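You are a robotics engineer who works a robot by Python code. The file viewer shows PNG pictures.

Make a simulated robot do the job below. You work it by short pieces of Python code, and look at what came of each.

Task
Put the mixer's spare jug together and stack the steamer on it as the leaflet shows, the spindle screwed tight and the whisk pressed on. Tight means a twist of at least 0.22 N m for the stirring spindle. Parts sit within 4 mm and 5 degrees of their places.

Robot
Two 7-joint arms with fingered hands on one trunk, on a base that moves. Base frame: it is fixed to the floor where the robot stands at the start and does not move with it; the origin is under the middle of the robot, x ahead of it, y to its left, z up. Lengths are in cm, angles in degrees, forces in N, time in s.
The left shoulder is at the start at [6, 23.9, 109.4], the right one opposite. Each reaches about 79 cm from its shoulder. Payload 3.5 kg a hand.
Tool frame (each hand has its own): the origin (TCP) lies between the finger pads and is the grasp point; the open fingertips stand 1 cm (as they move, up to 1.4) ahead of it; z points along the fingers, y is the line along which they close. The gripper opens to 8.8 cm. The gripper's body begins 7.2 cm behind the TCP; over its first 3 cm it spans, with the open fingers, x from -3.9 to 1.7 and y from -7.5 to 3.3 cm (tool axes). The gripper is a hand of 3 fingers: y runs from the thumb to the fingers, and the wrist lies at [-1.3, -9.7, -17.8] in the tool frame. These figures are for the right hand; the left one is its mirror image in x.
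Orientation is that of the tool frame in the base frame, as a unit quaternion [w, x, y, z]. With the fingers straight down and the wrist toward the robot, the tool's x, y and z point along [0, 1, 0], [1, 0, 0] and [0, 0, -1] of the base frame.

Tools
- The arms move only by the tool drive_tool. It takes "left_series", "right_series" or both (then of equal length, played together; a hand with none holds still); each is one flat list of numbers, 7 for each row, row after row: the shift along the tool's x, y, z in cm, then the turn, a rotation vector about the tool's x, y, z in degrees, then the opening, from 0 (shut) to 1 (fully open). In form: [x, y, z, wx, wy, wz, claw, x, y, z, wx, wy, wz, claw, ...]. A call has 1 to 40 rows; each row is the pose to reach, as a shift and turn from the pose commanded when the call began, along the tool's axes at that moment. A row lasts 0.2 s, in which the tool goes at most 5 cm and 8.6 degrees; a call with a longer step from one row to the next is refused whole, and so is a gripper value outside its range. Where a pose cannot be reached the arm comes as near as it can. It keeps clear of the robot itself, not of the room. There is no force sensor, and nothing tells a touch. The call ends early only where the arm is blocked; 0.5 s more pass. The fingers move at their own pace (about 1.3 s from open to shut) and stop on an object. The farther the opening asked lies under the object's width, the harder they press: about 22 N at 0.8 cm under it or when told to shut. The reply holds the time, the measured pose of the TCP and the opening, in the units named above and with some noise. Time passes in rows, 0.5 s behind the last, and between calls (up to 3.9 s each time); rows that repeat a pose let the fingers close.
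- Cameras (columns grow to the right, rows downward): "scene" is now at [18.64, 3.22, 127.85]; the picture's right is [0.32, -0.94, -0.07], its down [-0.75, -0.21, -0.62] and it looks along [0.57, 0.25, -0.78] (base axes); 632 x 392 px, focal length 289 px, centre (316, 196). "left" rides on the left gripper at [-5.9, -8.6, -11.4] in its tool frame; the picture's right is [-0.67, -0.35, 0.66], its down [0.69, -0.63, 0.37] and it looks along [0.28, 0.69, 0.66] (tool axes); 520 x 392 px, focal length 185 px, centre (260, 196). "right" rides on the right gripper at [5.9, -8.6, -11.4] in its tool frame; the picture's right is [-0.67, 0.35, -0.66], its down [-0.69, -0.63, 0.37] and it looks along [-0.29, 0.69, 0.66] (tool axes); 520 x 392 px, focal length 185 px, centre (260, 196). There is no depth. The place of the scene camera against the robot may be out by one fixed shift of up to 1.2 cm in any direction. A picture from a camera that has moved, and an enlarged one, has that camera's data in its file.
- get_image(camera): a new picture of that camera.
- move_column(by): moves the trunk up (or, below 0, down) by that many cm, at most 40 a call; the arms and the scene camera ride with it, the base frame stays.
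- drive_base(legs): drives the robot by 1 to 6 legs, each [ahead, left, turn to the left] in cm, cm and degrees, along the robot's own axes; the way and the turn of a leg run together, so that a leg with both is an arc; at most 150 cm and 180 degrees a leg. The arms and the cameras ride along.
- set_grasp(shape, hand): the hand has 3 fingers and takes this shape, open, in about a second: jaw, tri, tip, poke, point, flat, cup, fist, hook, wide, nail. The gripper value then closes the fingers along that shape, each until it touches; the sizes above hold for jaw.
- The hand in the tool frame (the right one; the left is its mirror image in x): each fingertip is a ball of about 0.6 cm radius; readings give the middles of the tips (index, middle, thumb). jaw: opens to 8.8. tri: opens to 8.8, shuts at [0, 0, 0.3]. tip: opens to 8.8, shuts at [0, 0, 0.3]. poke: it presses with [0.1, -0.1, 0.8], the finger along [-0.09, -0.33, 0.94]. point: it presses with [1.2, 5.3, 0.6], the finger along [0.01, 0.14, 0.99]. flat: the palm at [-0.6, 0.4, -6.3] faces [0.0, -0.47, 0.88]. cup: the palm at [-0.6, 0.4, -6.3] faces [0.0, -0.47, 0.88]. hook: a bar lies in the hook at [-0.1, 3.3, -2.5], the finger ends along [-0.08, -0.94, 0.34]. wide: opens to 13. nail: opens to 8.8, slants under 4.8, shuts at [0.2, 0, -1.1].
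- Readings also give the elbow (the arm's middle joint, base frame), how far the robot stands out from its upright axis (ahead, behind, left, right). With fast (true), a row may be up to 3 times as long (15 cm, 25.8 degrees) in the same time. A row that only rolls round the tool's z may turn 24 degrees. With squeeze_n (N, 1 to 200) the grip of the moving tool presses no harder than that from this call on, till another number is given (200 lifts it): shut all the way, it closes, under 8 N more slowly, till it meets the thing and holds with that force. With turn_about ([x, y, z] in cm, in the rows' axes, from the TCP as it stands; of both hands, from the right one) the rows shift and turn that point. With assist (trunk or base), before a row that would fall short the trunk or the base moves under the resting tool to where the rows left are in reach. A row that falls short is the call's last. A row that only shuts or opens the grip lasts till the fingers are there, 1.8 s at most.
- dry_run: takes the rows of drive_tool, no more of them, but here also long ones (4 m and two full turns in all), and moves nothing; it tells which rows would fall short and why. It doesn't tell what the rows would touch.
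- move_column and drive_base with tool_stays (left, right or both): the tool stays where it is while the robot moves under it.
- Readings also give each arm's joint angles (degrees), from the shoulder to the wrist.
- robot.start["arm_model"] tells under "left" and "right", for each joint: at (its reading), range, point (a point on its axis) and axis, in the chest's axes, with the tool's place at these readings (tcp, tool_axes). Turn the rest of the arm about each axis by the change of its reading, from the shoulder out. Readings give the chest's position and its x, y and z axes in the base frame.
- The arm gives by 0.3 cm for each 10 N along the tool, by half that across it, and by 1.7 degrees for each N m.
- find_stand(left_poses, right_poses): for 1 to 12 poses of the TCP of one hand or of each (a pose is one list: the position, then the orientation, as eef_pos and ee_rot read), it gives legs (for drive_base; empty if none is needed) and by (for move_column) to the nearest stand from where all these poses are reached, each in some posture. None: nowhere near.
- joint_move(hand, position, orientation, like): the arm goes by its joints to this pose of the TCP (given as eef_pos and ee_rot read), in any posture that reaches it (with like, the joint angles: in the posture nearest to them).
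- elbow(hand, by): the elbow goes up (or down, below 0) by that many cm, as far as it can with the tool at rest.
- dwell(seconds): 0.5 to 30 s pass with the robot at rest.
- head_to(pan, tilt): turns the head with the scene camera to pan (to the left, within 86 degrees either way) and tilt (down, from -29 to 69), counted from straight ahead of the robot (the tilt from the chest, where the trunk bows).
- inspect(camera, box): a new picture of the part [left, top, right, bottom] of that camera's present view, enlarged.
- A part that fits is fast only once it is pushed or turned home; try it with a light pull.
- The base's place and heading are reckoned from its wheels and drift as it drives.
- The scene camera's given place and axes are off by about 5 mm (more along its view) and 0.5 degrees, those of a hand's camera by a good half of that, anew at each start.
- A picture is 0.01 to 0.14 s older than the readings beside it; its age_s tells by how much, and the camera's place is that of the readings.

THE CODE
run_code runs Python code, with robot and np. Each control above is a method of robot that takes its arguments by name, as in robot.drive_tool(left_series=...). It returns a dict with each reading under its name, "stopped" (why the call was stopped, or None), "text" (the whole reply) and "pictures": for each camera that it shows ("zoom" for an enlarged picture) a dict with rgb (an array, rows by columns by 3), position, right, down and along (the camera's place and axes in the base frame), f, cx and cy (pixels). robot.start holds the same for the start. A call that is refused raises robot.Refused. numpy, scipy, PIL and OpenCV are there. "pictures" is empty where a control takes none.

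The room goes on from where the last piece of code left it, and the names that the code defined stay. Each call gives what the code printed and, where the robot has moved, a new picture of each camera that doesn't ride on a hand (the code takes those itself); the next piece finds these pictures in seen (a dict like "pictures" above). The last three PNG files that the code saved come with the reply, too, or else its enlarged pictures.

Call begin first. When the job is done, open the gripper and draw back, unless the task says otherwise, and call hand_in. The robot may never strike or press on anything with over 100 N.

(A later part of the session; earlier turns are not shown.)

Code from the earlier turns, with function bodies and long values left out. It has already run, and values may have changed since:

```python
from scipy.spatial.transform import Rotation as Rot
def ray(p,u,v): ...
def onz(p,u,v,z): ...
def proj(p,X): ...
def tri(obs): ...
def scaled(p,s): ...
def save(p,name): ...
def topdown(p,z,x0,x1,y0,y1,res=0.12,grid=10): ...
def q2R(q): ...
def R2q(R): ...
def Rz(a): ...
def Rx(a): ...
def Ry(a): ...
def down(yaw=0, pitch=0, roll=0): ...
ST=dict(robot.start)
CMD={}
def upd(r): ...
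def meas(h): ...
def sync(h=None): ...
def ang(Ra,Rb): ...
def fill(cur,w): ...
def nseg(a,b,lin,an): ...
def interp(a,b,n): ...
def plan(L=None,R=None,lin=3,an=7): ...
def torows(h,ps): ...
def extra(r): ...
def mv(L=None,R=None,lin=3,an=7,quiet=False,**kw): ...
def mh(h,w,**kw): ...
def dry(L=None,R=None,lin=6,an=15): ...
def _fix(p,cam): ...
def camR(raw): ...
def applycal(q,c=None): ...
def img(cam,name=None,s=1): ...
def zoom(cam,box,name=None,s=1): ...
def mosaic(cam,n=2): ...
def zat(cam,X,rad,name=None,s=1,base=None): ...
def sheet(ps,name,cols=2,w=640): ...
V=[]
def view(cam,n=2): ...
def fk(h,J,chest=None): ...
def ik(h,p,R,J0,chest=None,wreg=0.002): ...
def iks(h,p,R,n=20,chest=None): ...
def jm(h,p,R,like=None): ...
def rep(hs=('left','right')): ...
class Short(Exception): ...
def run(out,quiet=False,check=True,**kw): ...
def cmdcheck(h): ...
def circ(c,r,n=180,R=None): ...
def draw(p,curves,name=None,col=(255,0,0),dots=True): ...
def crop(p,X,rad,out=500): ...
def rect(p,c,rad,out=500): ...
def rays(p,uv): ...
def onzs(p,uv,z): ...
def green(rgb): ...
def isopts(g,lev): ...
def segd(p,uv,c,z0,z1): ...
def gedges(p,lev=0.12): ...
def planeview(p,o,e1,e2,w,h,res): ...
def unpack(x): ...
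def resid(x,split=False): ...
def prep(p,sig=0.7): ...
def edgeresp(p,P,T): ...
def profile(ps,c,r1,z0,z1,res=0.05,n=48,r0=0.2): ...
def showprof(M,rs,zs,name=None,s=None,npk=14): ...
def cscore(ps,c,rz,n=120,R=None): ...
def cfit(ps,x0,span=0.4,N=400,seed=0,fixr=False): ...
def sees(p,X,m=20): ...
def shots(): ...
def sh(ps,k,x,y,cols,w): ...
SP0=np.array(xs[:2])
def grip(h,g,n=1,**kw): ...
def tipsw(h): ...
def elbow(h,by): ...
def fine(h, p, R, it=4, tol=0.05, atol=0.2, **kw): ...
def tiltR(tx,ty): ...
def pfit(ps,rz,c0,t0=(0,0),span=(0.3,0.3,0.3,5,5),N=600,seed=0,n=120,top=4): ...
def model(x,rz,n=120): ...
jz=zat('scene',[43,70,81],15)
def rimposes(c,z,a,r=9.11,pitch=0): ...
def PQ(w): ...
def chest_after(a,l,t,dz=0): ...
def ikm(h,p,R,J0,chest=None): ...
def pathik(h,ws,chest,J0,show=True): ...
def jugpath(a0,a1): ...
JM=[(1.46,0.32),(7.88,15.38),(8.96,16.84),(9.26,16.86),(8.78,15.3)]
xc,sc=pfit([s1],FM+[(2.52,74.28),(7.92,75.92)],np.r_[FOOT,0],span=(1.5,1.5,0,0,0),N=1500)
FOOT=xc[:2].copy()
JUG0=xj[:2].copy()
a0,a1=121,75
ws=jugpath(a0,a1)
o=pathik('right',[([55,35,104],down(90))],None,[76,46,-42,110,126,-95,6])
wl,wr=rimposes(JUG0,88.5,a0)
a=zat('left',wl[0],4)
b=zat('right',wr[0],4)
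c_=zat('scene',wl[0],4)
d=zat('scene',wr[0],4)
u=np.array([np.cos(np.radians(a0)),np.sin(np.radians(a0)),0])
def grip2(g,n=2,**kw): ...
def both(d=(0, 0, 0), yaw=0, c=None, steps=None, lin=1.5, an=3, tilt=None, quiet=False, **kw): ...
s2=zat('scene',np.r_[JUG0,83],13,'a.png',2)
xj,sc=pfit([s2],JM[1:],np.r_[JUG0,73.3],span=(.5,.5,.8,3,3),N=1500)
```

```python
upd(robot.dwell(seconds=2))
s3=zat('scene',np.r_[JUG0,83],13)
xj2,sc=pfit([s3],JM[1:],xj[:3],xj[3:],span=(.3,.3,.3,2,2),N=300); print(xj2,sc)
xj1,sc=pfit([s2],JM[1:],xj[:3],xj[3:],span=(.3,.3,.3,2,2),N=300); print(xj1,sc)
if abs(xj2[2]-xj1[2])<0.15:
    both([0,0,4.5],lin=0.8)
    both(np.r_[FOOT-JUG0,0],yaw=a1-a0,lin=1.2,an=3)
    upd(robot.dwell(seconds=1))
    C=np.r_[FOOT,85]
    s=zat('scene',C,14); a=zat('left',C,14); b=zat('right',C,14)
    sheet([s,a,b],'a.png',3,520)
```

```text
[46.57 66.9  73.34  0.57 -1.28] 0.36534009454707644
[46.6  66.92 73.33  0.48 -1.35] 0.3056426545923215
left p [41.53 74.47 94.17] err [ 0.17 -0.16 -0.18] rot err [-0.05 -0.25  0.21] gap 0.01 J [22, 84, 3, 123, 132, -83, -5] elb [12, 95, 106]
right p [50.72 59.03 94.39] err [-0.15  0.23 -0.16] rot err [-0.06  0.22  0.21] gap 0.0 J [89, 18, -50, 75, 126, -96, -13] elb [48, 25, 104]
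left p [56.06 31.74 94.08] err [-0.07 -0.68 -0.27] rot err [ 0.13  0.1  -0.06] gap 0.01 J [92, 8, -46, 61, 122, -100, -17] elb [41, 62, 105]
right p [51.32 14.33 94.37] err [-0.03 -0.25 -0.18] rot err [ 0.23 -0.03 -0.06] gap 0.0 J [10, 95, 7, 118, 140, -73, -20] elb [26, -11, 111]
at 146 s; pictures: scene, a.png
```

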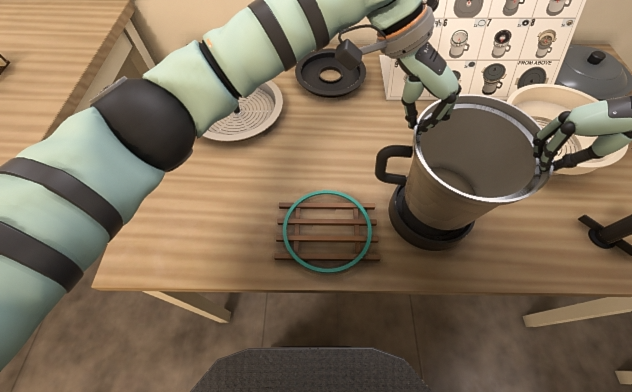

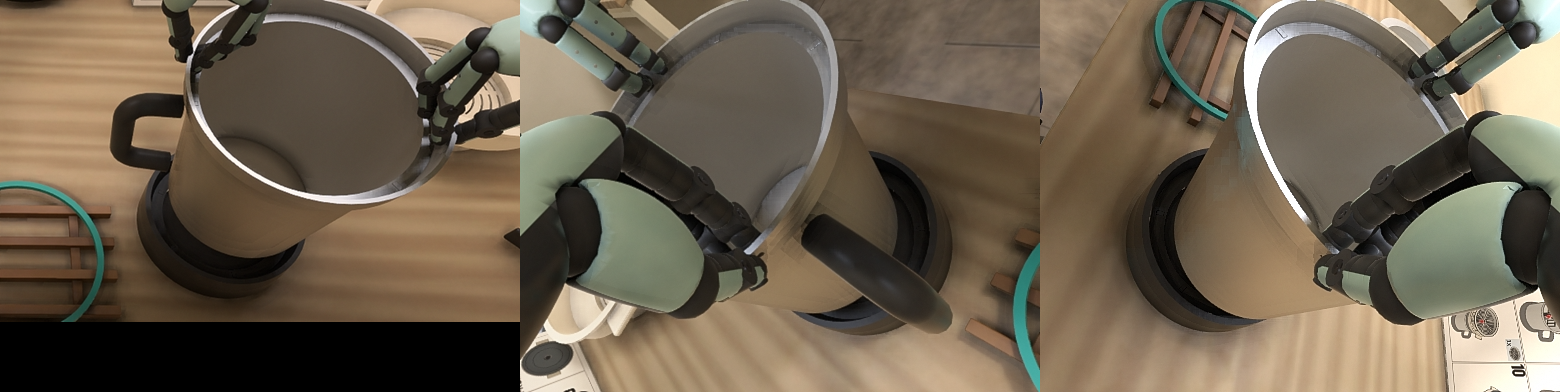

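```python
M,rs_,zs_=profile([jz,V[12],V[13],V[2],V[16],V[8]],[46.06,66.63],8,71,74,0.03,r0=6); showprof(M,rs_,zs_,None,npk=4)
JM2=JM[1:]+[(6.82,0.1),(6.5,0.4)]
FM2=[(7.4,75.95),(7.92,75.92),(6.96,74.33),(8.0,72.1)]
def jugfit(ps,x0,span=(.6,.6,.4,3,3)):
    x,sc=pfit(ps,JM2,x0[:3],x0[3:],span=span,N=800); print('jug bottom',x,'top',x[:3]+tiltR(*x[3:])@[0,0,16.85],round(sc,3)); return x
xj=jugfit([s,a,b],np.r_[FOOT+[0.2,-0.3],77.8,0,0])
for p in(s,a,b): print(pfit([p],FM2,np.r_[FOOT,0],span=(.3,.3,0,0,0),N=100))
sheet([draw(scaled(p,1.5),model(xj,JM2)+model(np.r_[FOOT,0,0,0],FM2)) for p in(s,a,b)],'a.png',2,760)
```

```text
peaks (r,z,val): [(6.9, 72.5, 0.11), (6.6, 72.2, 0.11), (6.81, 72.89, 0.1), (6.84, 73.01, 0.1)]
jug bottom [54.65 22.78 77.87 -1.39 -2.99] top [53.77 23.19 94.69] 0.211
(array([53.79, 23.41,  0.  ,  0.  ,  0.  ]), np.float64(0.22624303853296146))
(array([53.81, 23.3 ,  0.  ,  0.  ,  0.  ]), np.float64(0.2044296833936314))
(array([53.76, 23.68,  0.  ,  0.  ,  0.  ]), np.float64(0.23084739294033638))
at 146 s; pictures: a.png
```

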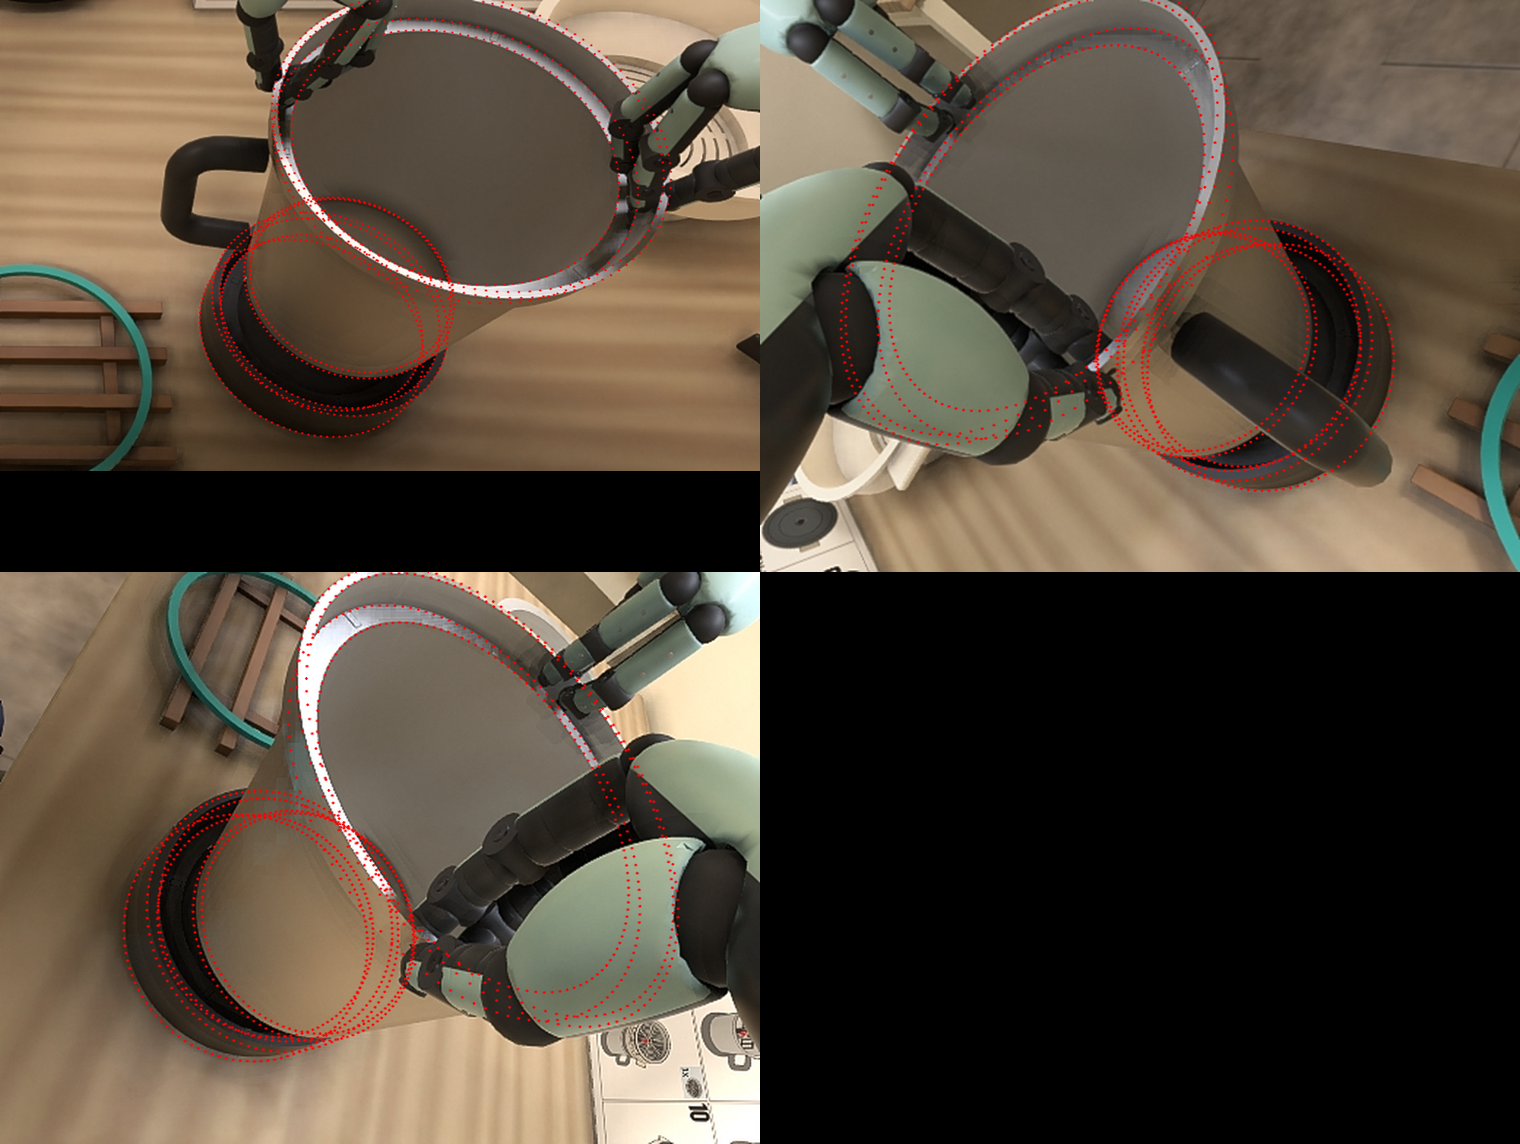

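```python
JM2=JM[1:]+[(6.75,0.15),(6.5,0.4)]
both(np.r_[FOOT-xj[:2],-1.2],c=xj[:3],tilt=-xj[3:],steps=5)
upd(robot.dwell(seconds=1))
C=np.r_[FOOT,83]
s=zat('scene',C,15); a=zat('left',C,16); b=zat('right',C,16)
xj=jugfit([s,a,b],np.r_[FOOT,76.7,0,0],span=(.8,.8,.4,3,3))
C=np.r_[FOOT,75]
s_=zat('scene',C,9); a_=zat('left',C,9); b_=zat('right',C,9)
sheet([draw(p,model(xj,JM2[-2:-1])+model(np.r_[FOOT,0,0,0],FM2[:2])) for p in(s_,a_,b_)]+[draw(s,model(xj,JM2))],'a.png',2,640)
```

```text
left p [56.1  32.1  92.99] err [-0.03 -0.55 -0.29] rot err [-0.03  0.3  -0.06] gap 0.01 J [92, 7, -46, 57, 125, -103, -17] elb [41, 61, 105]
right p [51.5  14.69 93.23] err [ 0.14 -0.11 -0.07] rot err [ 0.14 -0.19  0.16] gap 0.0 J [15, 94, 0, 116, 141, -74, -21] elb [27, -11, 110]
jug bottom [54.17 23.2  76.51 -0.78 -1.22] top [53.81 23.43 93.35] 0.257
at 149 s; pictures: scene, a.png
```

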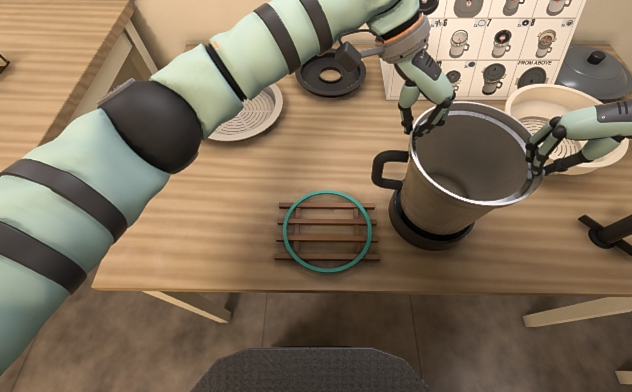

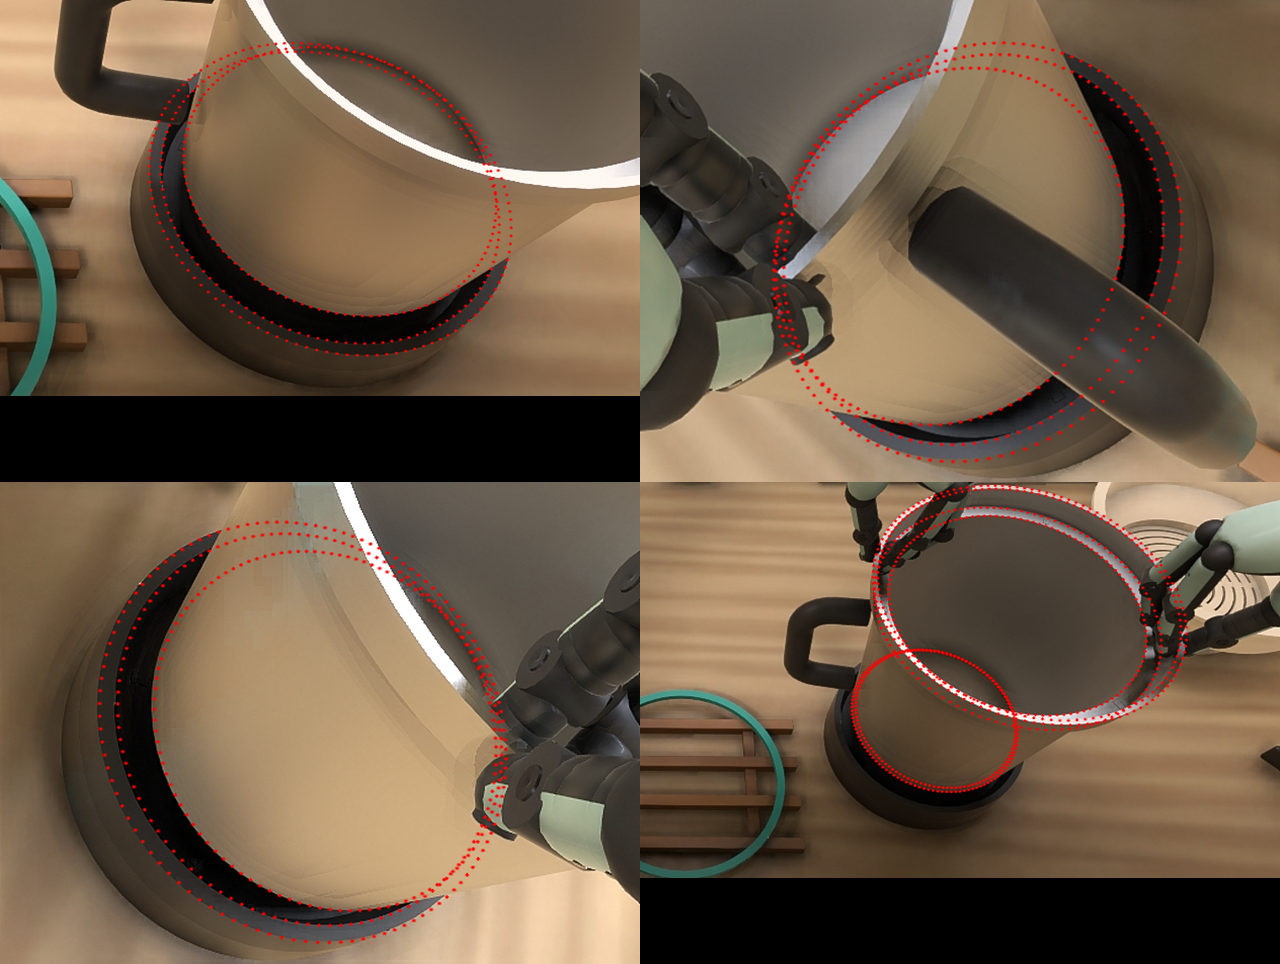

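```python
both(np.r_[(FOOT-xj[:2])*1.1,-1.0],c=xj[:3],tilt=-xj[3:]*1.2,steps=5)
upd(robot.dwell(seconds=0.5))
C=np.r_[FOOT,83]
s=zat('scene',C,15); a=zat('left',C,16); b=zat('right',C,16)
xj=jugfit([s,a,b],np.r_[FOOT,75.5,0,0],span=(.5,.5,.3,2,2))
both(np.r_[(FOOT-xj[:2]),74.25-xj[2]],c=xj[:3],tilt=-xj[3:],steps=6)
upd(robot.dwell(seconds=0.5))
s=zat('scene',C,15); a=zat('left',C,16); b=zat('right',C,16)
xj=jugfit([s,a,b],np.r_[FOOT,74.4,0,0],span=(.5,.5,.3,2,2))
for p in(s,a,b): print(pfit([p],FM2,np.r_[FOOT,0],span=(.3,.3,0,0,0),N=100))
sheet([s,a,b,draw(s,model(xj,JM2))],'a.png',2,640)
```

```text
left p [56.19 32.06 92.08] err [ 0.05 -0.55 -0.3 ] rot err [0.01 0.09 0.05] gap 0.01 J [92, 6, -46, 54, 125, -103, -18] elb [41, 61, 104]
right p [51.49 14.65 91.98] err [ 0.13 -0.12 -0.24] rot err [0.01 0.09 0.05] gap 0.0 J [16, 92, -2, 115, 141, -74, -21] elb [27, -11, 110]
jug bottom [53.93 23.43 75.49  0.07 -0.13] top [53.89 23.4  92.34] 0.263
left p [55.95 32.13 90.94] err [-0.09 -0.5  -0.18] rot err [-0.03 -0.01 -0.08] gap 0.01 J [90, 5, -47, 54, 124, -102, -19] elb [41, 60, 104]
right p [51.39 14.71 90.99] err [ 0.13 -0.07 -0.01] rot err [ 0.2  -0.05  0.16] gap 0.0 J [16, 91, -3, 115, 139, -74, -22] elb [27, -11, 109]
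jug bottom [53.66 23.57 74.48  0.21  0.28] top [53.74 23.51 91.33] 0.237
(array([53.78, 23.39,  0.  ,  0.  ,  0.  ]), np.float64(0.20508014139067848))
(array([53.82, 23.39,  0.  ,  0.  ,  0.  ]), np.float64(0.18769207109791086))
(array([53.74, 23.64,  0.  ,  0.  ,  0.  ]), np.float64(0.22449142144173712))
at 153 s; pictures: scene, a.png
```

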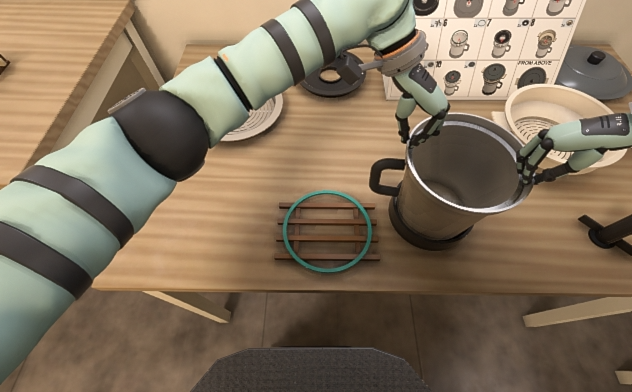

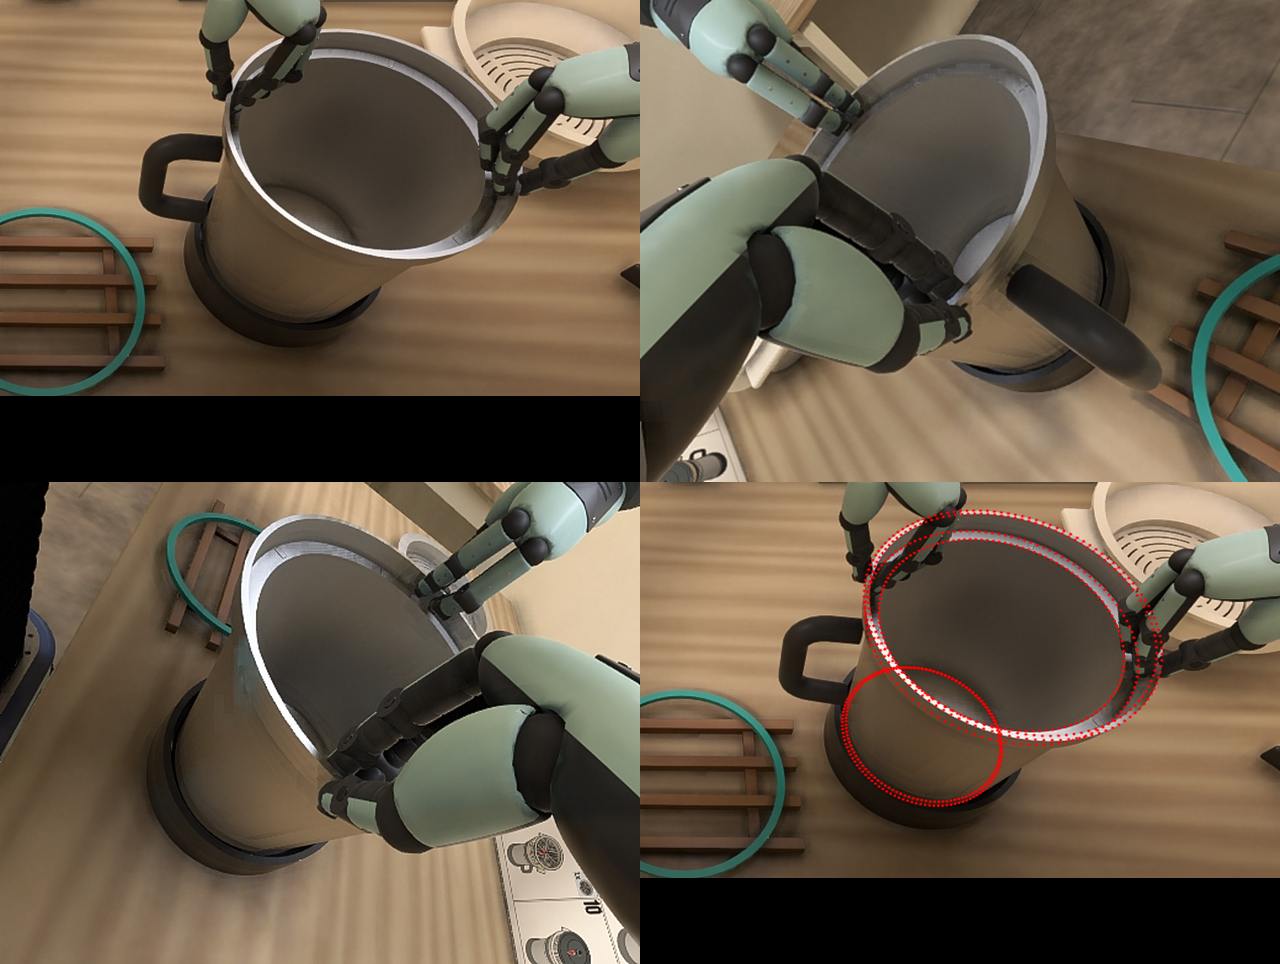

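```python
both([0,0,-0.2],steps=2)
grip2(0.25,3)
both([0,0,4],lin=1)
both([0,0,10],lin=2.5)
upd(robot.dwell(seconds=0.5))
C=np.r_[FOOT,85]
s=zat('scene',C,15); a=zat('left',C,13); b=zat('right',C,13)
xj=jugfit([s,a,b],np.r_[FOOT,74.4,0,0],span=(.3,.3,.3,1,1))
a2=zat('left',np.r_[FOOT,75],4); b2=zat('right',np.r_[FOOT,75],4)
sheet([s,a,a2,b2],'a.png',2,640)
```

```text
left p [55.87 32.06 90.85] err [-0.17 -0.57 -0.07] rot err [-0.05 -0.12 -0.08] gap 0.01 J [90, 5, -47, 54, 124, -102, -19] elb [40, 60, 104]
right p [51.35 14.74 90.95] err [ 0.09 -0.04  0.15] rot err [ 0.18 -0.16  0.04] gap 0.0 J [16, 91, -4, 115, 139, -74, -22] elb [27, -11, 109]
left p [55.91 32.35 94.89] err [-0.13 -0.28 -0.03] rot err [-0.03 -0.02  0.05] gap 2.26 J [94, 7, -46, 55, 128, -106, -15] elb [41, 61, 106]
right p [51.22 14.77 94.84] err [-0.04 -0.01  0.04] rot err [ 0.09 -0.03  0.16] gap 2.28 J [17, 95, 0, 115, 145, -76, -19] elb [27, -11, 111]
left p [ 55.93  32.56 105.13] err [-0.11 -0.07  0.21] rot err [-0.03 -0.02  0.05] gap 2.26 J [106, 8, -42, 49, 139, -114, -8] elb [41, 60, 113]
right p [ 51.04  14.49 104.47] err [-0.22 -0.29 -0.33] rot err [ 0.08 -0.15  0.16] gap 2.28 J [25, 100, 5, 110, 159, -90, -10] elb [27, -10, 115]
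jug bottom [53.8  23.43 74.42 -0.03 -0.06] top [53.79 23.44 91.27] 0.339
at 160 s; pictures: scene, a.png
```

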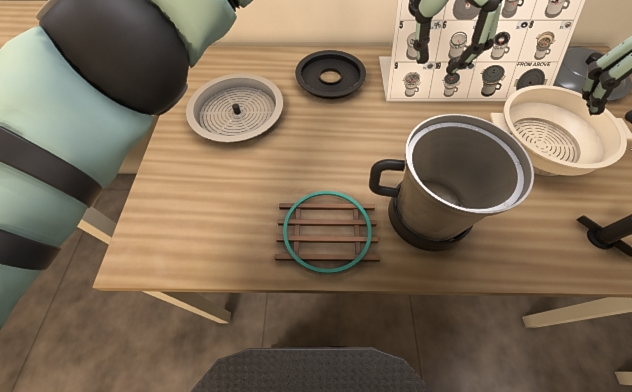

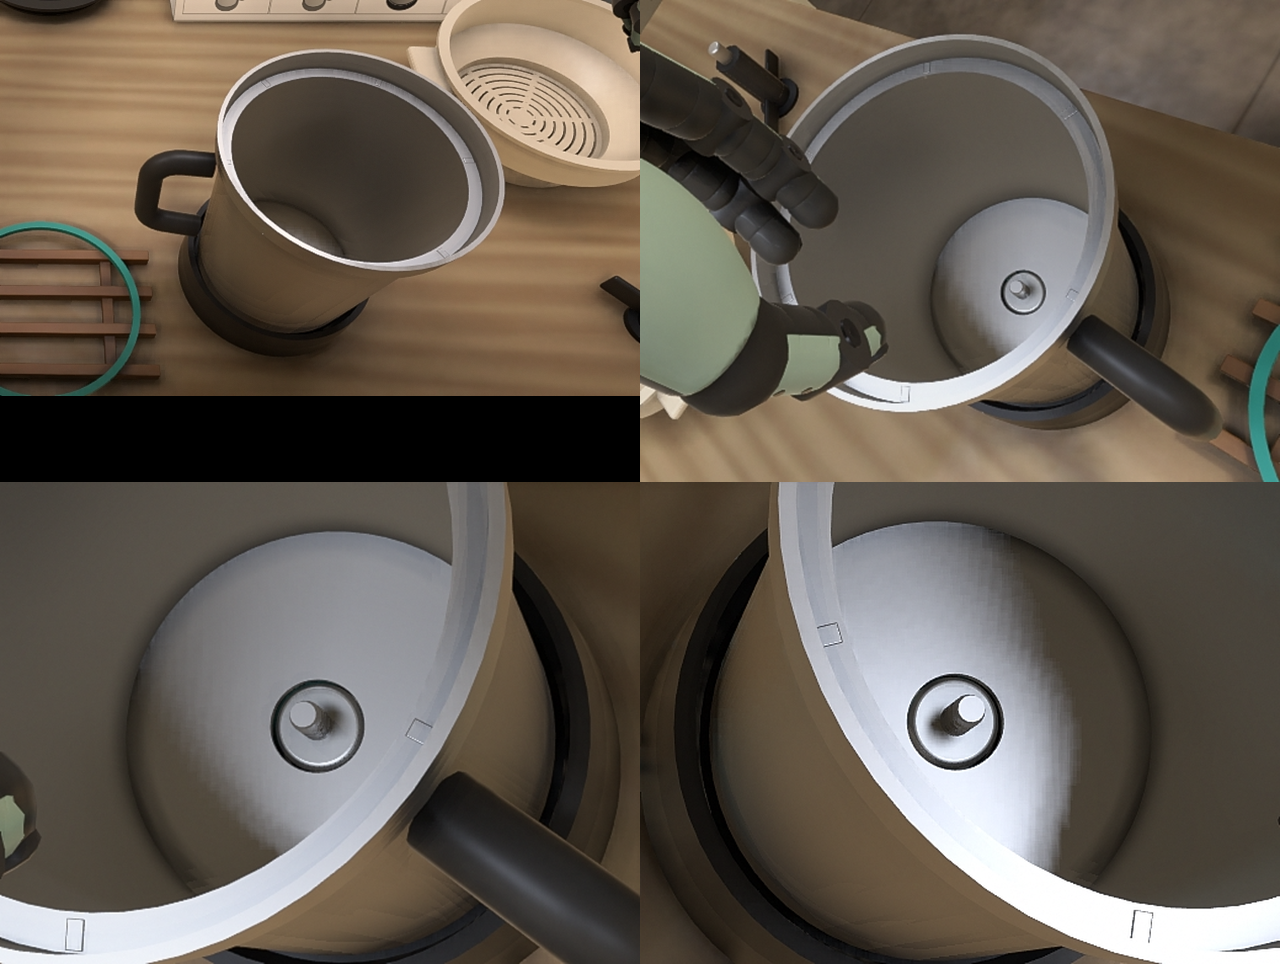

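```python
SP0=SP0+[0.14,-0.04]; WH0=np.array([74.77,-28.72])
def yawrange(h,c,z,ch,J0,y0,step=10):
    res={}
    for sg in(1,-1):
        J=np.array(J0,float)
        for k in range(0,25):
            yw=y0+sg*k*step; J,e,m=ikm(h,np.r_[c,z],down(yw),J,ch)
            if e>0.1 or m<5: break
            res[yw]=(np.round(J),m,np.round(fk(h,J,ch)[2][3]))
    return res
for st_ in((0,-19,0,0),(3,-19,0,5),(0,-10,0,0),(3,-10,0,8),(3,-25,0,0)):
    ch=chest_after(*st_); rr=yawrange('right',FOOT,83,ch,[70,50,-50,115,90,-100,70],20)
    ks=sorted(rr); print(st_,ks[0],ks[-1],'min elbow z',min(v[2][2] for v in rr.values()))
    if st_==(3,-19,0,5):
        for k in ks[::3]: print('   ',k,rr[k])
        pathik('right',[(np.r_[SP0,80],down(20)),(np.r_[WH0,80],down(-10))],ch,[50,70,-50,115,90,-70,50])
```

```text
(0, -19, 0, 0) -10 190 min elbow z 96.0
(3, -19, 0, 5) -30 260 min elbow z 85.0
    -30 (array([  22.,  -14.,  -33.,  112.,   10., -145.,  113.]), np.float64(8.861143747645334), array([28., 10., 86.]))
    0 (array([  35.,   15.,  -45.,  123.,   48., -143.,  116.]), np.float64(21.38054979502104), array([38., -2., 87.]))
    30 (array([  51.,   39.,  -59.,  127.,   54., -104.,   95.]), np.float64(16.70811789531477), array([ 46., -11.,  96.]))
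    60 (array([ 53.,  47., -58., 124.,  62., -76.,  53.]), np.float64(19.85432799718427), array([ 47., -14.,  99.]))
    90 (array([ 57.,  49., -58., 115.,  88., -65.,   7.]), np.float64(28.868032940198546), array([ 48., -14., 101.]))
    120 (array([ 61.,  44., -57., 103., 114., -80., -28.]), np.float64(40.96458967327105), array([ 49., -11., 101.]))
    150 (array([  67.,   36.,  -59.,   91.,  132., -101.,  -49.]), np.float64(31.806042914761036), array([ 51.,  -7., 101.]))
    180 (array([  77.,   31.,  -69.,   82.,  145., -117.,  -67.]), np.float64(18.558410086466523), array([ 53.,  -2., 104.]))
    210 (array([  87.,   26.,  -83.,   78.,  152., -124.,  -87.]), np.float64(11.674936450310298), array([ 54.,   3., 108.]))
    240 (array([  96.,   21.,  -94.,   81.,  150., -126., -108.]), np.float64(14.33807103960143), array([ 54.,   6., 112.]))
   right [-16.  90. -10. 128.  42. -36.  62.] e 0.00 m 16 elb [ 27. -31. 113.]
   right [ 27.  69. -16.  67.  76. -53.  29.] e 0.00 m 65 elb [ 37. -26. 103.]
(0, -10, 0, 0) -10 180 min elbow z 96.0
(3, -10, 0, 8) -50 260 min elbow z 87.0
(3, -25, 0, 0) 0 200 min elbow z 96.0
at 160 s; pictures: none, as the robot has not moved
```

```python
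mv(L=([50,52,108],down(-50),1.0),R=([52,8,108],down(60),1.0))
r=upd(robot.drive_base(legs=[[2,-19,0]])); print(extra(r),ST['robot x, y, heading'])
r=upd(robot.move_column(by=5)); print(r['text']); sync()
upd(robot.head_to(pan=0,tilt=50))
```

```text
left p [ 49.72  51.68 108.18] err [-0.28 -0.32  0.18] rot err [ 0.22  0.08 -0.01] gap 8.81 J [94, 57, -44, 115, 121, -94, 50] elb [34, 84, 114]
right p [ 52.12   8.04 108.04] err [0.12 0.04 0.04] rot err [ 0.28  0.16 -0.02] gap 8.16 J [8, 94, 34, 105, 152, -102, 6] elb [25, -12, 112]
[] [10.44, 21.4, 8.4]
clock: 165.7
left_eef_pos: [54.89, 33.0, 112.96]
left_ee_rot: [-0.003, 0.942, 0.336, -0.001]
left_finger_gap: 8.81
left_shape: jaw
left_fingertips: [[-0.43, 4.9, 0.27], [0.96, 5.02, 0.42], [0.04, -5.03, 0.08]]
left_joint angles: [97.4, 59.4, -56.1, 110.9, 120.3, -82.6, 41.7]
left_elbow: [36.51, 65.6, 123.04]
right_eef_pos: [56.91, -10.89, 112.9]
right_ee_rot: [-0.003, 0.263, 0.965, 0.001]
right_finger_gap: 8.16
right_shape: jaw
right_fingertips: [[0.51, 4.95, 0.16], [-0.99, 4.95, 0.36], [-0.05, -5.01, 0.11]]
right_joint angles: [13.4, 98.0, 19.4, 102.2, 151.3, -95.4, -0.6]
right_elbow: [28.37, -29.77, 119.77]
trunk travel left (down, up): [-22.6, 22.9]
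robot x, y, heading: [10.43, 21.42, 8.5]
stands out: [50.2, 24.3, 46.0, 59.9]
chest position: [12.21, 21.88, 114.92]
chest axes: [[0.9793, 0.144, -0.1422], [-0.1453, 0.9894, 0.0013], [0.1409, 0.0194, 0.9898]]
head pan, tilt: [0.0, 48.0]
at 167 s; pictures: scene
```

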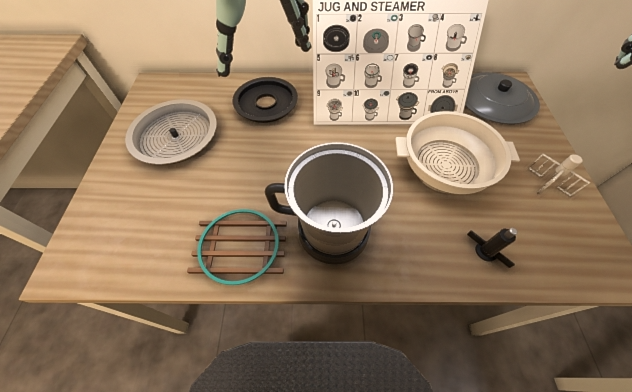

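```python
mv(L=([52,50,110],down(-50)),R=([58,-10,100],down(40)))
for shp in('tri','jaw'):
    upd(robot.set_grasp(shape=shp,hand='right')); CMD['right']=CMD['right'][:2]+(1.0,)
    for g in(0.6,0.35,0.2,0):
        grip('right',g,2); print(shp,g,ST['right_finger_gap'],ST['right_fingertips'])
grip('right',0.65,2)
SPM=[(0.64,10.4),(1.48,8.52),(2.28,0.4),(2.28,0.0)]
a=zat('right',np.r_[SP0,77],7); s=zat('scene',np.r_[SP0,77],7)
for p in(a,s): print(pfit([p],SPM,np.r_[SP0,72],span=(1,1,0,0,0),N=1500))
sj=zat('scene',np.r_[FOOT,85],13); sp=zat('scene',np.r_[FOOT,75],3)
JM3=[(1.46,0.32),(7.88,15.38),(8.96,16.84),(9.26,16.86),(8.78,15.3),(6.5,0.4)]
print(pfit([sj],JM3,np.r_[FOOT,74.4],span=(1,1,0,0,0),N=1000))
PINM=[(0.38,76.0),(1.3,74.58),(1.46,74.7)]
print(pfit([sp],PINM,np.r_[FOOT,0],span=(1,1,0,0,0),N=1000))
sheet([a,s,sj,sp],'a.png',2,600)
```

```text
left p [ 51.83  50.08 109.98] err [-0.17  0.08 -0.02] rot err [ 0.29 -0.14 -0.12] gap 8.81 J [76, 87, -45, 115, 134, -78, 12] elb [24, 75, 121]
right p [ 57.99  -9.74 100.31] err [-0.01  0.26  0.31] rot err [-0.05 -0.1   0.2 ] gap 8.16 J [2, 85, 17, 117, 115, -76, 15] elb [26, -31, 113]
tri 0.6 5.33 [[0.7, 3.21, 0.35], [-0.74, 3.27, 0.27], [0.04, -3.26, 0.18]]
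tri 0.35 3.03 [[0.65, 1.93, 0.41], [-0.72, 2.15, 0.33], [0.06, -2.05, 0.2]]
tri 0.2 1.92 [[0.65, 1.39, 0.32], [-0.66, 1.52, 0.33], [0.02, -1.4, 0.18]]
tri 0 0.0 [[0.8, 0.08, 0.32], [-0.83, 0.0, 0.17], [-0.04, -0.06, 0.03]]
jaw 0.6 5.36 [[0.49, 3.32, 0.27], [-0.89, 3.29, 0.27], [0.05, -3.35, 0.24]]
jaw 0.35 2.99 [[0.51, 2.1, 0.25], [-0.9, 2.21, 0.31], [0.01, -2.06, 0.23]]
jaw 0.2 1.77 [[0.52, 1.52, 0.3], [-0.9, 1.49, 0.31], [-0.01, -1.49, 0.19]]
jaw 0 0.0 [[0.68, -0.23, 0.08], [-0.78, 0.21, 0.12], [-0.03, -0.04, 0.03]]
(array([ 53.36, -10.21,  72.  ,   0.  ,   0.  ]), np.float64(0.2815212318983064))
(array([ 53.43, -10.28,  72.  ,   0.  ,   0.  ]), np.float64(0.29445402165818246))
(array([53.77, 23.32, 74.4 ,  0.  ,  0.  ]), np.float64(0.5162877035399694))
(array([53.75, 23.33,  0.  ,  0.  ,  0.  ]), np.float64(0.531039404916692))
at 186 s; pictures: scene, a.png
```

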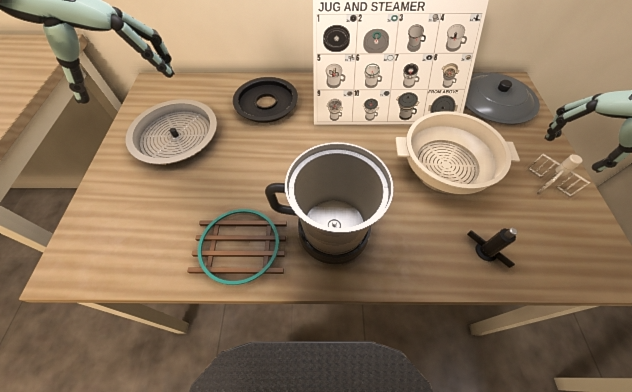

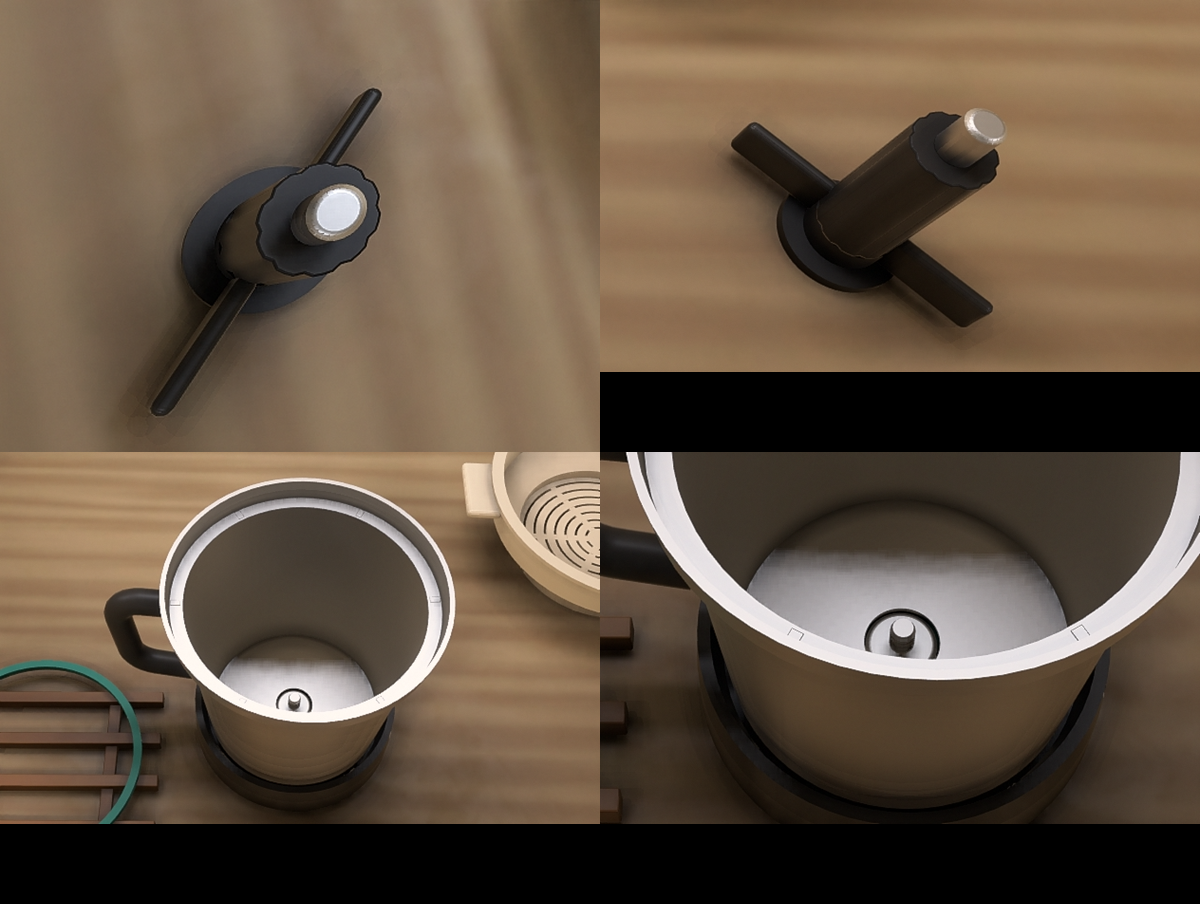

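```python
FOOT=np.array([53.76,23.33]); SP0=np.array([53.38,-10.23])
upd(robot.set_grasp(shape='tri',hand='right')); CMD['right']=CMD['right'][:2]+(1.0,)
mv(L=([58,44,92],down(-50,-15)),R=([56,5,104],down(70),0.55))
mv(R=(np.r_[FOOT,102],down(90)))
PV_=[]
for yw,z in((90,98),(150,94),(40,94)):
    mv(R=(np.r_[FOOT,z],down(yw)))
    upd(robot.dwell(seconds=0.5))
    p=zat('right',np.r_[FOOT,75.5],4); q=zat('right',np.r_[FOOT,86],14); PV_+=[p,q]
    print(pfit([p],PINM,np.r_[FOOT,0],span=(.4,.4,0,0,0),N=300),pfit([q],JM3,np.r_[FOOT,74.4],span=(.3,.3,.2,0,0),N=300))
l=img('left')
sheet(PV_[::2]+[l],'a.png',2,600)
```

```text
left p [58.3  43.54 92.01] err [ 0.3  -0.46  0.01] rot err [ 0.07 -0.    0.13] gap 8.81 J [52, 67, -48, 111, 96, -44, 0] elb [27, 72, 108]
right p [ 56.18   4.92 104.1 ] err [ 0.18 -0.08  0.1 ] rot err [-0.21  0.15 -0.04] gap 4.46 J [46, 79, -18, 121, 127, -86, 14] elb [37, -26, 112]
right p [ 53.87  23.41 102.12] err [0.11 0.08 0.12] rot err [-0.11 -0.23  0.  ] gap 4.75 J [70, 48, -40, 114, 116, -92, 20] elb [49, -12, 109]
right p [53.89 23.44 98.13] err [0.13 0.11 0.13] rot err [-0.   -0.23 -0.11] gap 4.75 J [64, 46, -41, 115, 110, -90, 17] elb [47, -12, 106]
(array([53.69, 23.48,  0.  ,  0.  ,  0.  ]), np.float64(0.639012992657554)) (array([53.71, 23.46, 74.45,  0.  ,  0.  ]), np.float64(0.6078700293649107))
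right p [53.83 23.2  94.05] err [ 0.07 -0.13  0.05] rot err [ 0.2   0.11 -0.1 ] gap 4.75 J [70, 34, -48, 89, 146, -119, -35] elb [49, -6, 106]
(array([53.45, 23.3 ,  0.  ,  0.  ,  0.  ]), np.float64(0.49463081840518125)) (array([53.5 , 23.28, 74.43,  0.  ,  0.  ]), np.float64(0.4376585083959042))
right p [53.67 23.4  94.14] err [-0.09  0.07  0.14] rot err [ 0.15  0.06 -0.16] gap 4.75 J [62, 44, -50, 128, 78, -104, 85] elb [47, -12, 104]
(array([53.74, 23.31,  0.  ,  0.  ,  0.  ]), np.float64(0.6233099793226312)) (array([53.82, 23.32, 74.29,  0.  ,  0.  ]), np.float64(0.5588045320909598))
at 200 s; pictures: scene, a.png
```

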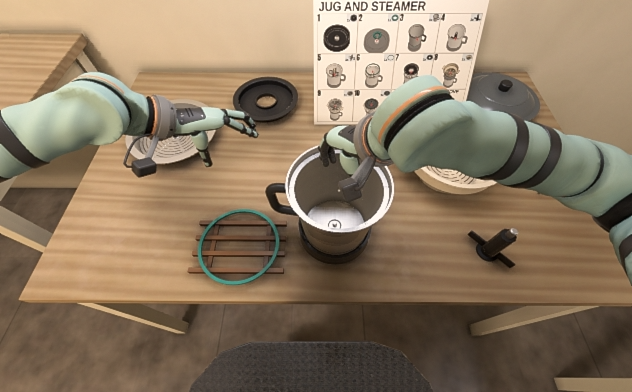

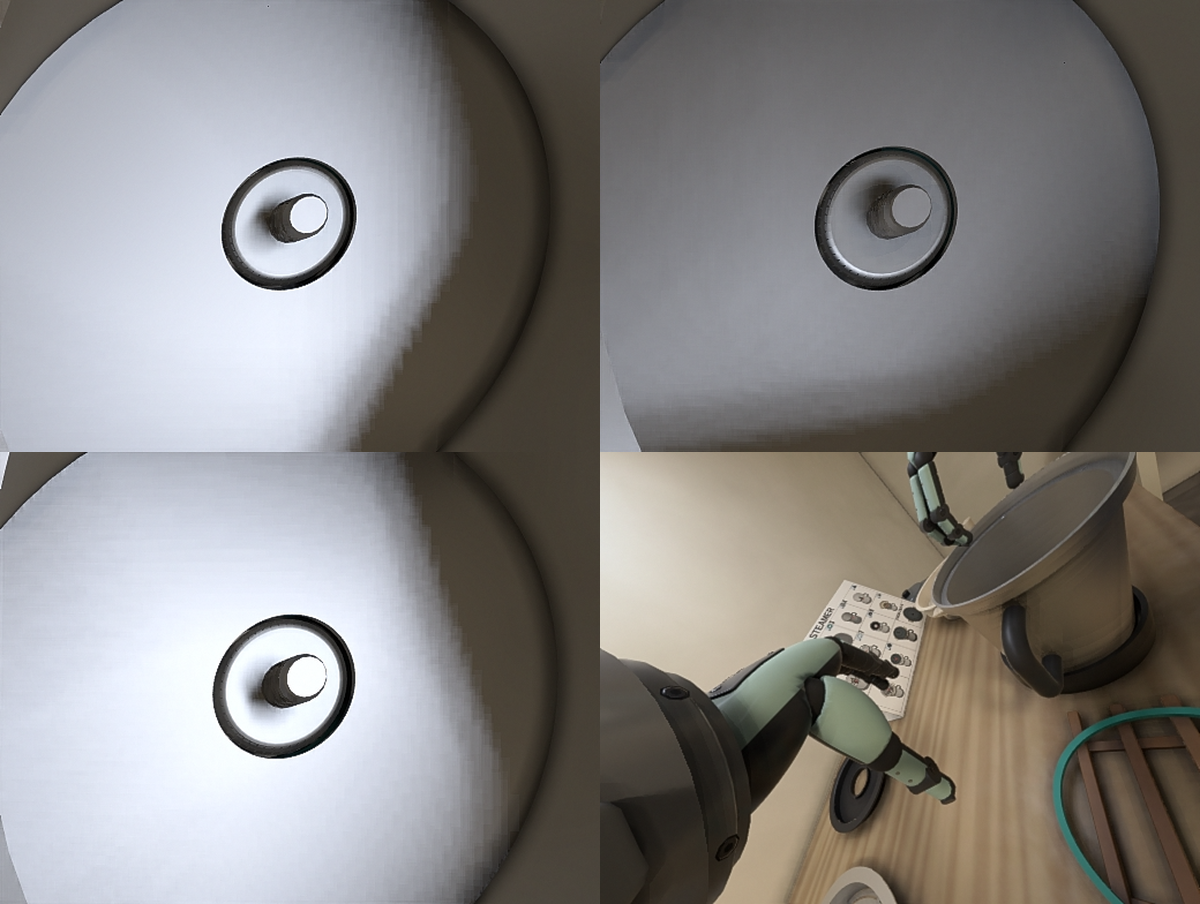

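```python
mv(L=([56,47,94],down(-55,-25)),R=(np.r_[FOOT,94],down(90)))
mv(R=(np.r_[FOOT,85],down(90)),lin=1.5)
upd(robot.dwell(seconds=0.5))
l=zat('left',np.r_[FOOT[0],FOOT[1]-4,93],12); s=zat('scene',np.r_[FOOT[0],FOOT[1]-4,91],12); q=img('right')
p,R=meas('right'); cp=p+R@[5.9,-8.6,-11.4]
sheet([draw(l,[cp,cp-[0,0,2.3]]),draw(s,[cp,cp-[0,0,2.3]]),q],'a.png',2,760)
```

```text
left p [55.97 46.74 94.02] err [-0.03 -0.26  0.02] rot err [-0.23 -0.31  0.  ] gap 8.81 J [38, 72, -36, 112, 120, -39, -30] elb [22, 74, 107]
right p [53.73 23.35 94.07] err [-0.03  0.02  0.07] rot err [ 0.34 -0.   -0.11] gap 4.75 J [59, 45, -42, 114, 104, -87, 13] elb [46, -12, 103]
right p [53.87 23.38 85.11] err [0.11 0.05 0.11] rot err [ 0.34  0.11 -0.11] gap 4.75 J [48, 39, -44, 109, 93, -82, 3] elb [43, -12, 98]
at 205 s; pictures: scene, a.png
```

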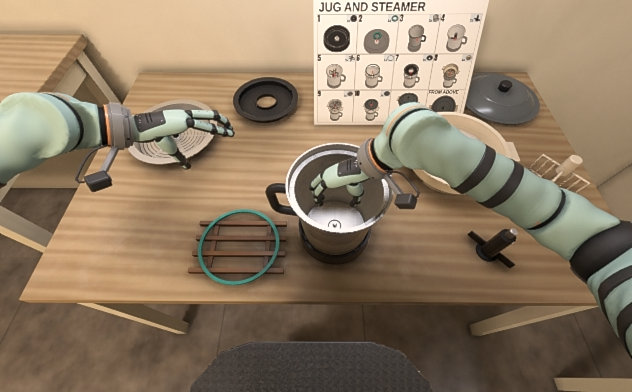

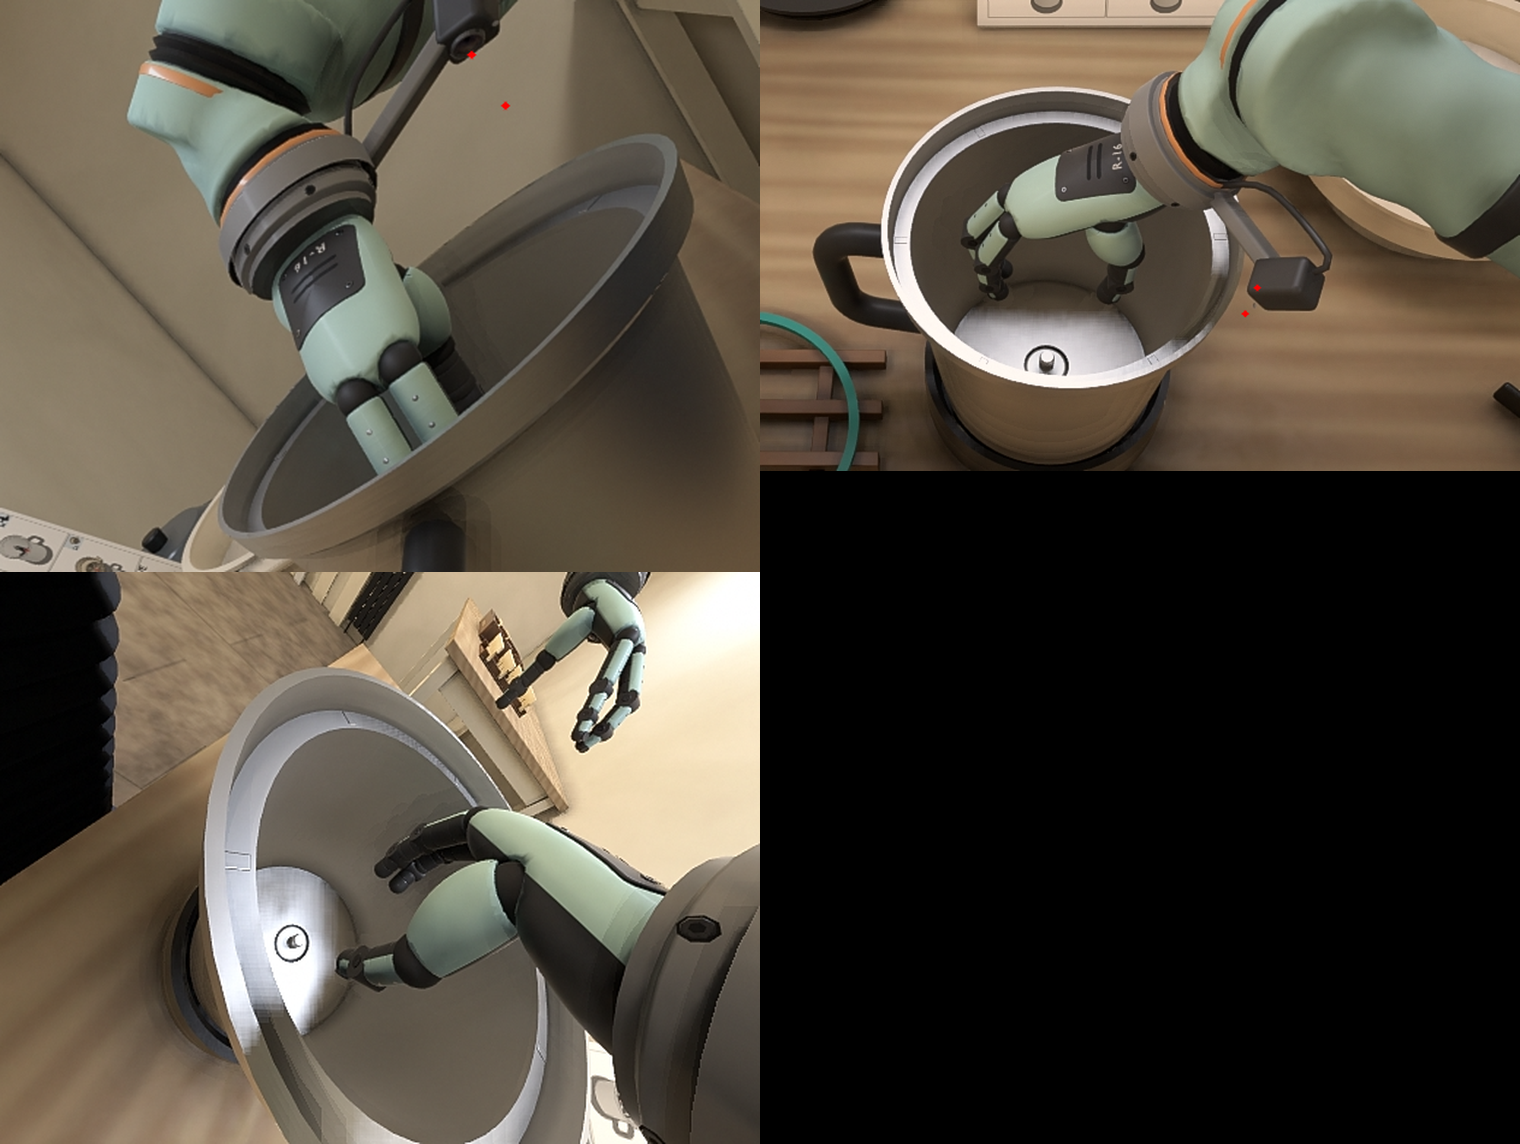

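```python
mv(R=(np.r_[FOOT,100],down(90)),lin=2)
mv(R=(np.r_[SP0,100],down(45),0.6))
mv(R=(np.r_[SP0,86],down(45)),lin=2)
upd(robot.dwell(seconds=0.5))
a=zat('right',np.r_[SP0,78],7)
x,sc=pfit([a],SPM,np.r_[SP0,72],span=(.4,.4,0.1,0,0),N=500); print(x,sc)
SP0=x[:2].copy()
T=np.r_[SP0,79.9]
mv(R=(T,down(45)),lin=1.5)
fine('right',T,down(45),it=3)
a=zat('right',np.r_[SP0,78],7)
x,sc=pfit([a],SPM,np.r_[SP0,72],span=(.3,.3,0.1,0,0),N=500); print(x,sc)
p,R=meas('right'); print('in tool',R.T@(np.r_[x[:2],79.6]-p),ST['right_fingertips'])
save(draw(scaled(a,1.6),model(x,SPM)+[tipsw('right')]),'a.png')
```

```text
right p [ 53.64  23.19 100.23] err [-0.12 -0.14  0.23] rot err [ 0.23 -0.   -0.11] gap 4.75 J [67, 48, -40, 115, 113, -90, 19] elb [48, -13, 107]
right p [ 53.32 -10.13  99.8 ] err [-0.06  0.1  -0.2 ] rot err [-0.21  0.09 -0.03] gap 5.23 J [-12, 81, 31, 124, 119, -79, 11] elb [23, -31, 111]
right p [53.43 -9.88 85.78] err [ 0.05  0.35 -0.22] rot err [-0.15 -0.06 -0.03] gap 5.23 J [-9, 66, 10, 120, 97, -70, 0] elb [21, -29, 103]
[ 53.47 -10.26  72.12   0.     0.  ] 0.2611914975295581
right p [ 53.43 -10.4   79.94] err [-0.04 -0.14  0.04] rot err [-0.15 -0.06 -0.03] gap 5.23 J [-8, 58, 5, 114, 91, -67, -8] elb [20, -27, 99]
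right fine 2 err [0.07 0.08 0.  ] [-0.27  0.24 -0.18] cmd-off [ 0.07  0.04 -0.03]
[ 53.42 -10.15  72.17   0.     0.  ] 0.23580166009932987
in tool [ 0.11 -0.06  0.3 ] [[0.63, 3.11, 0.27], [-0.79, 3.18, 0.52], [0.01, -3.22, 0.27]]
at 217 s; pictures: scene, a.png
```

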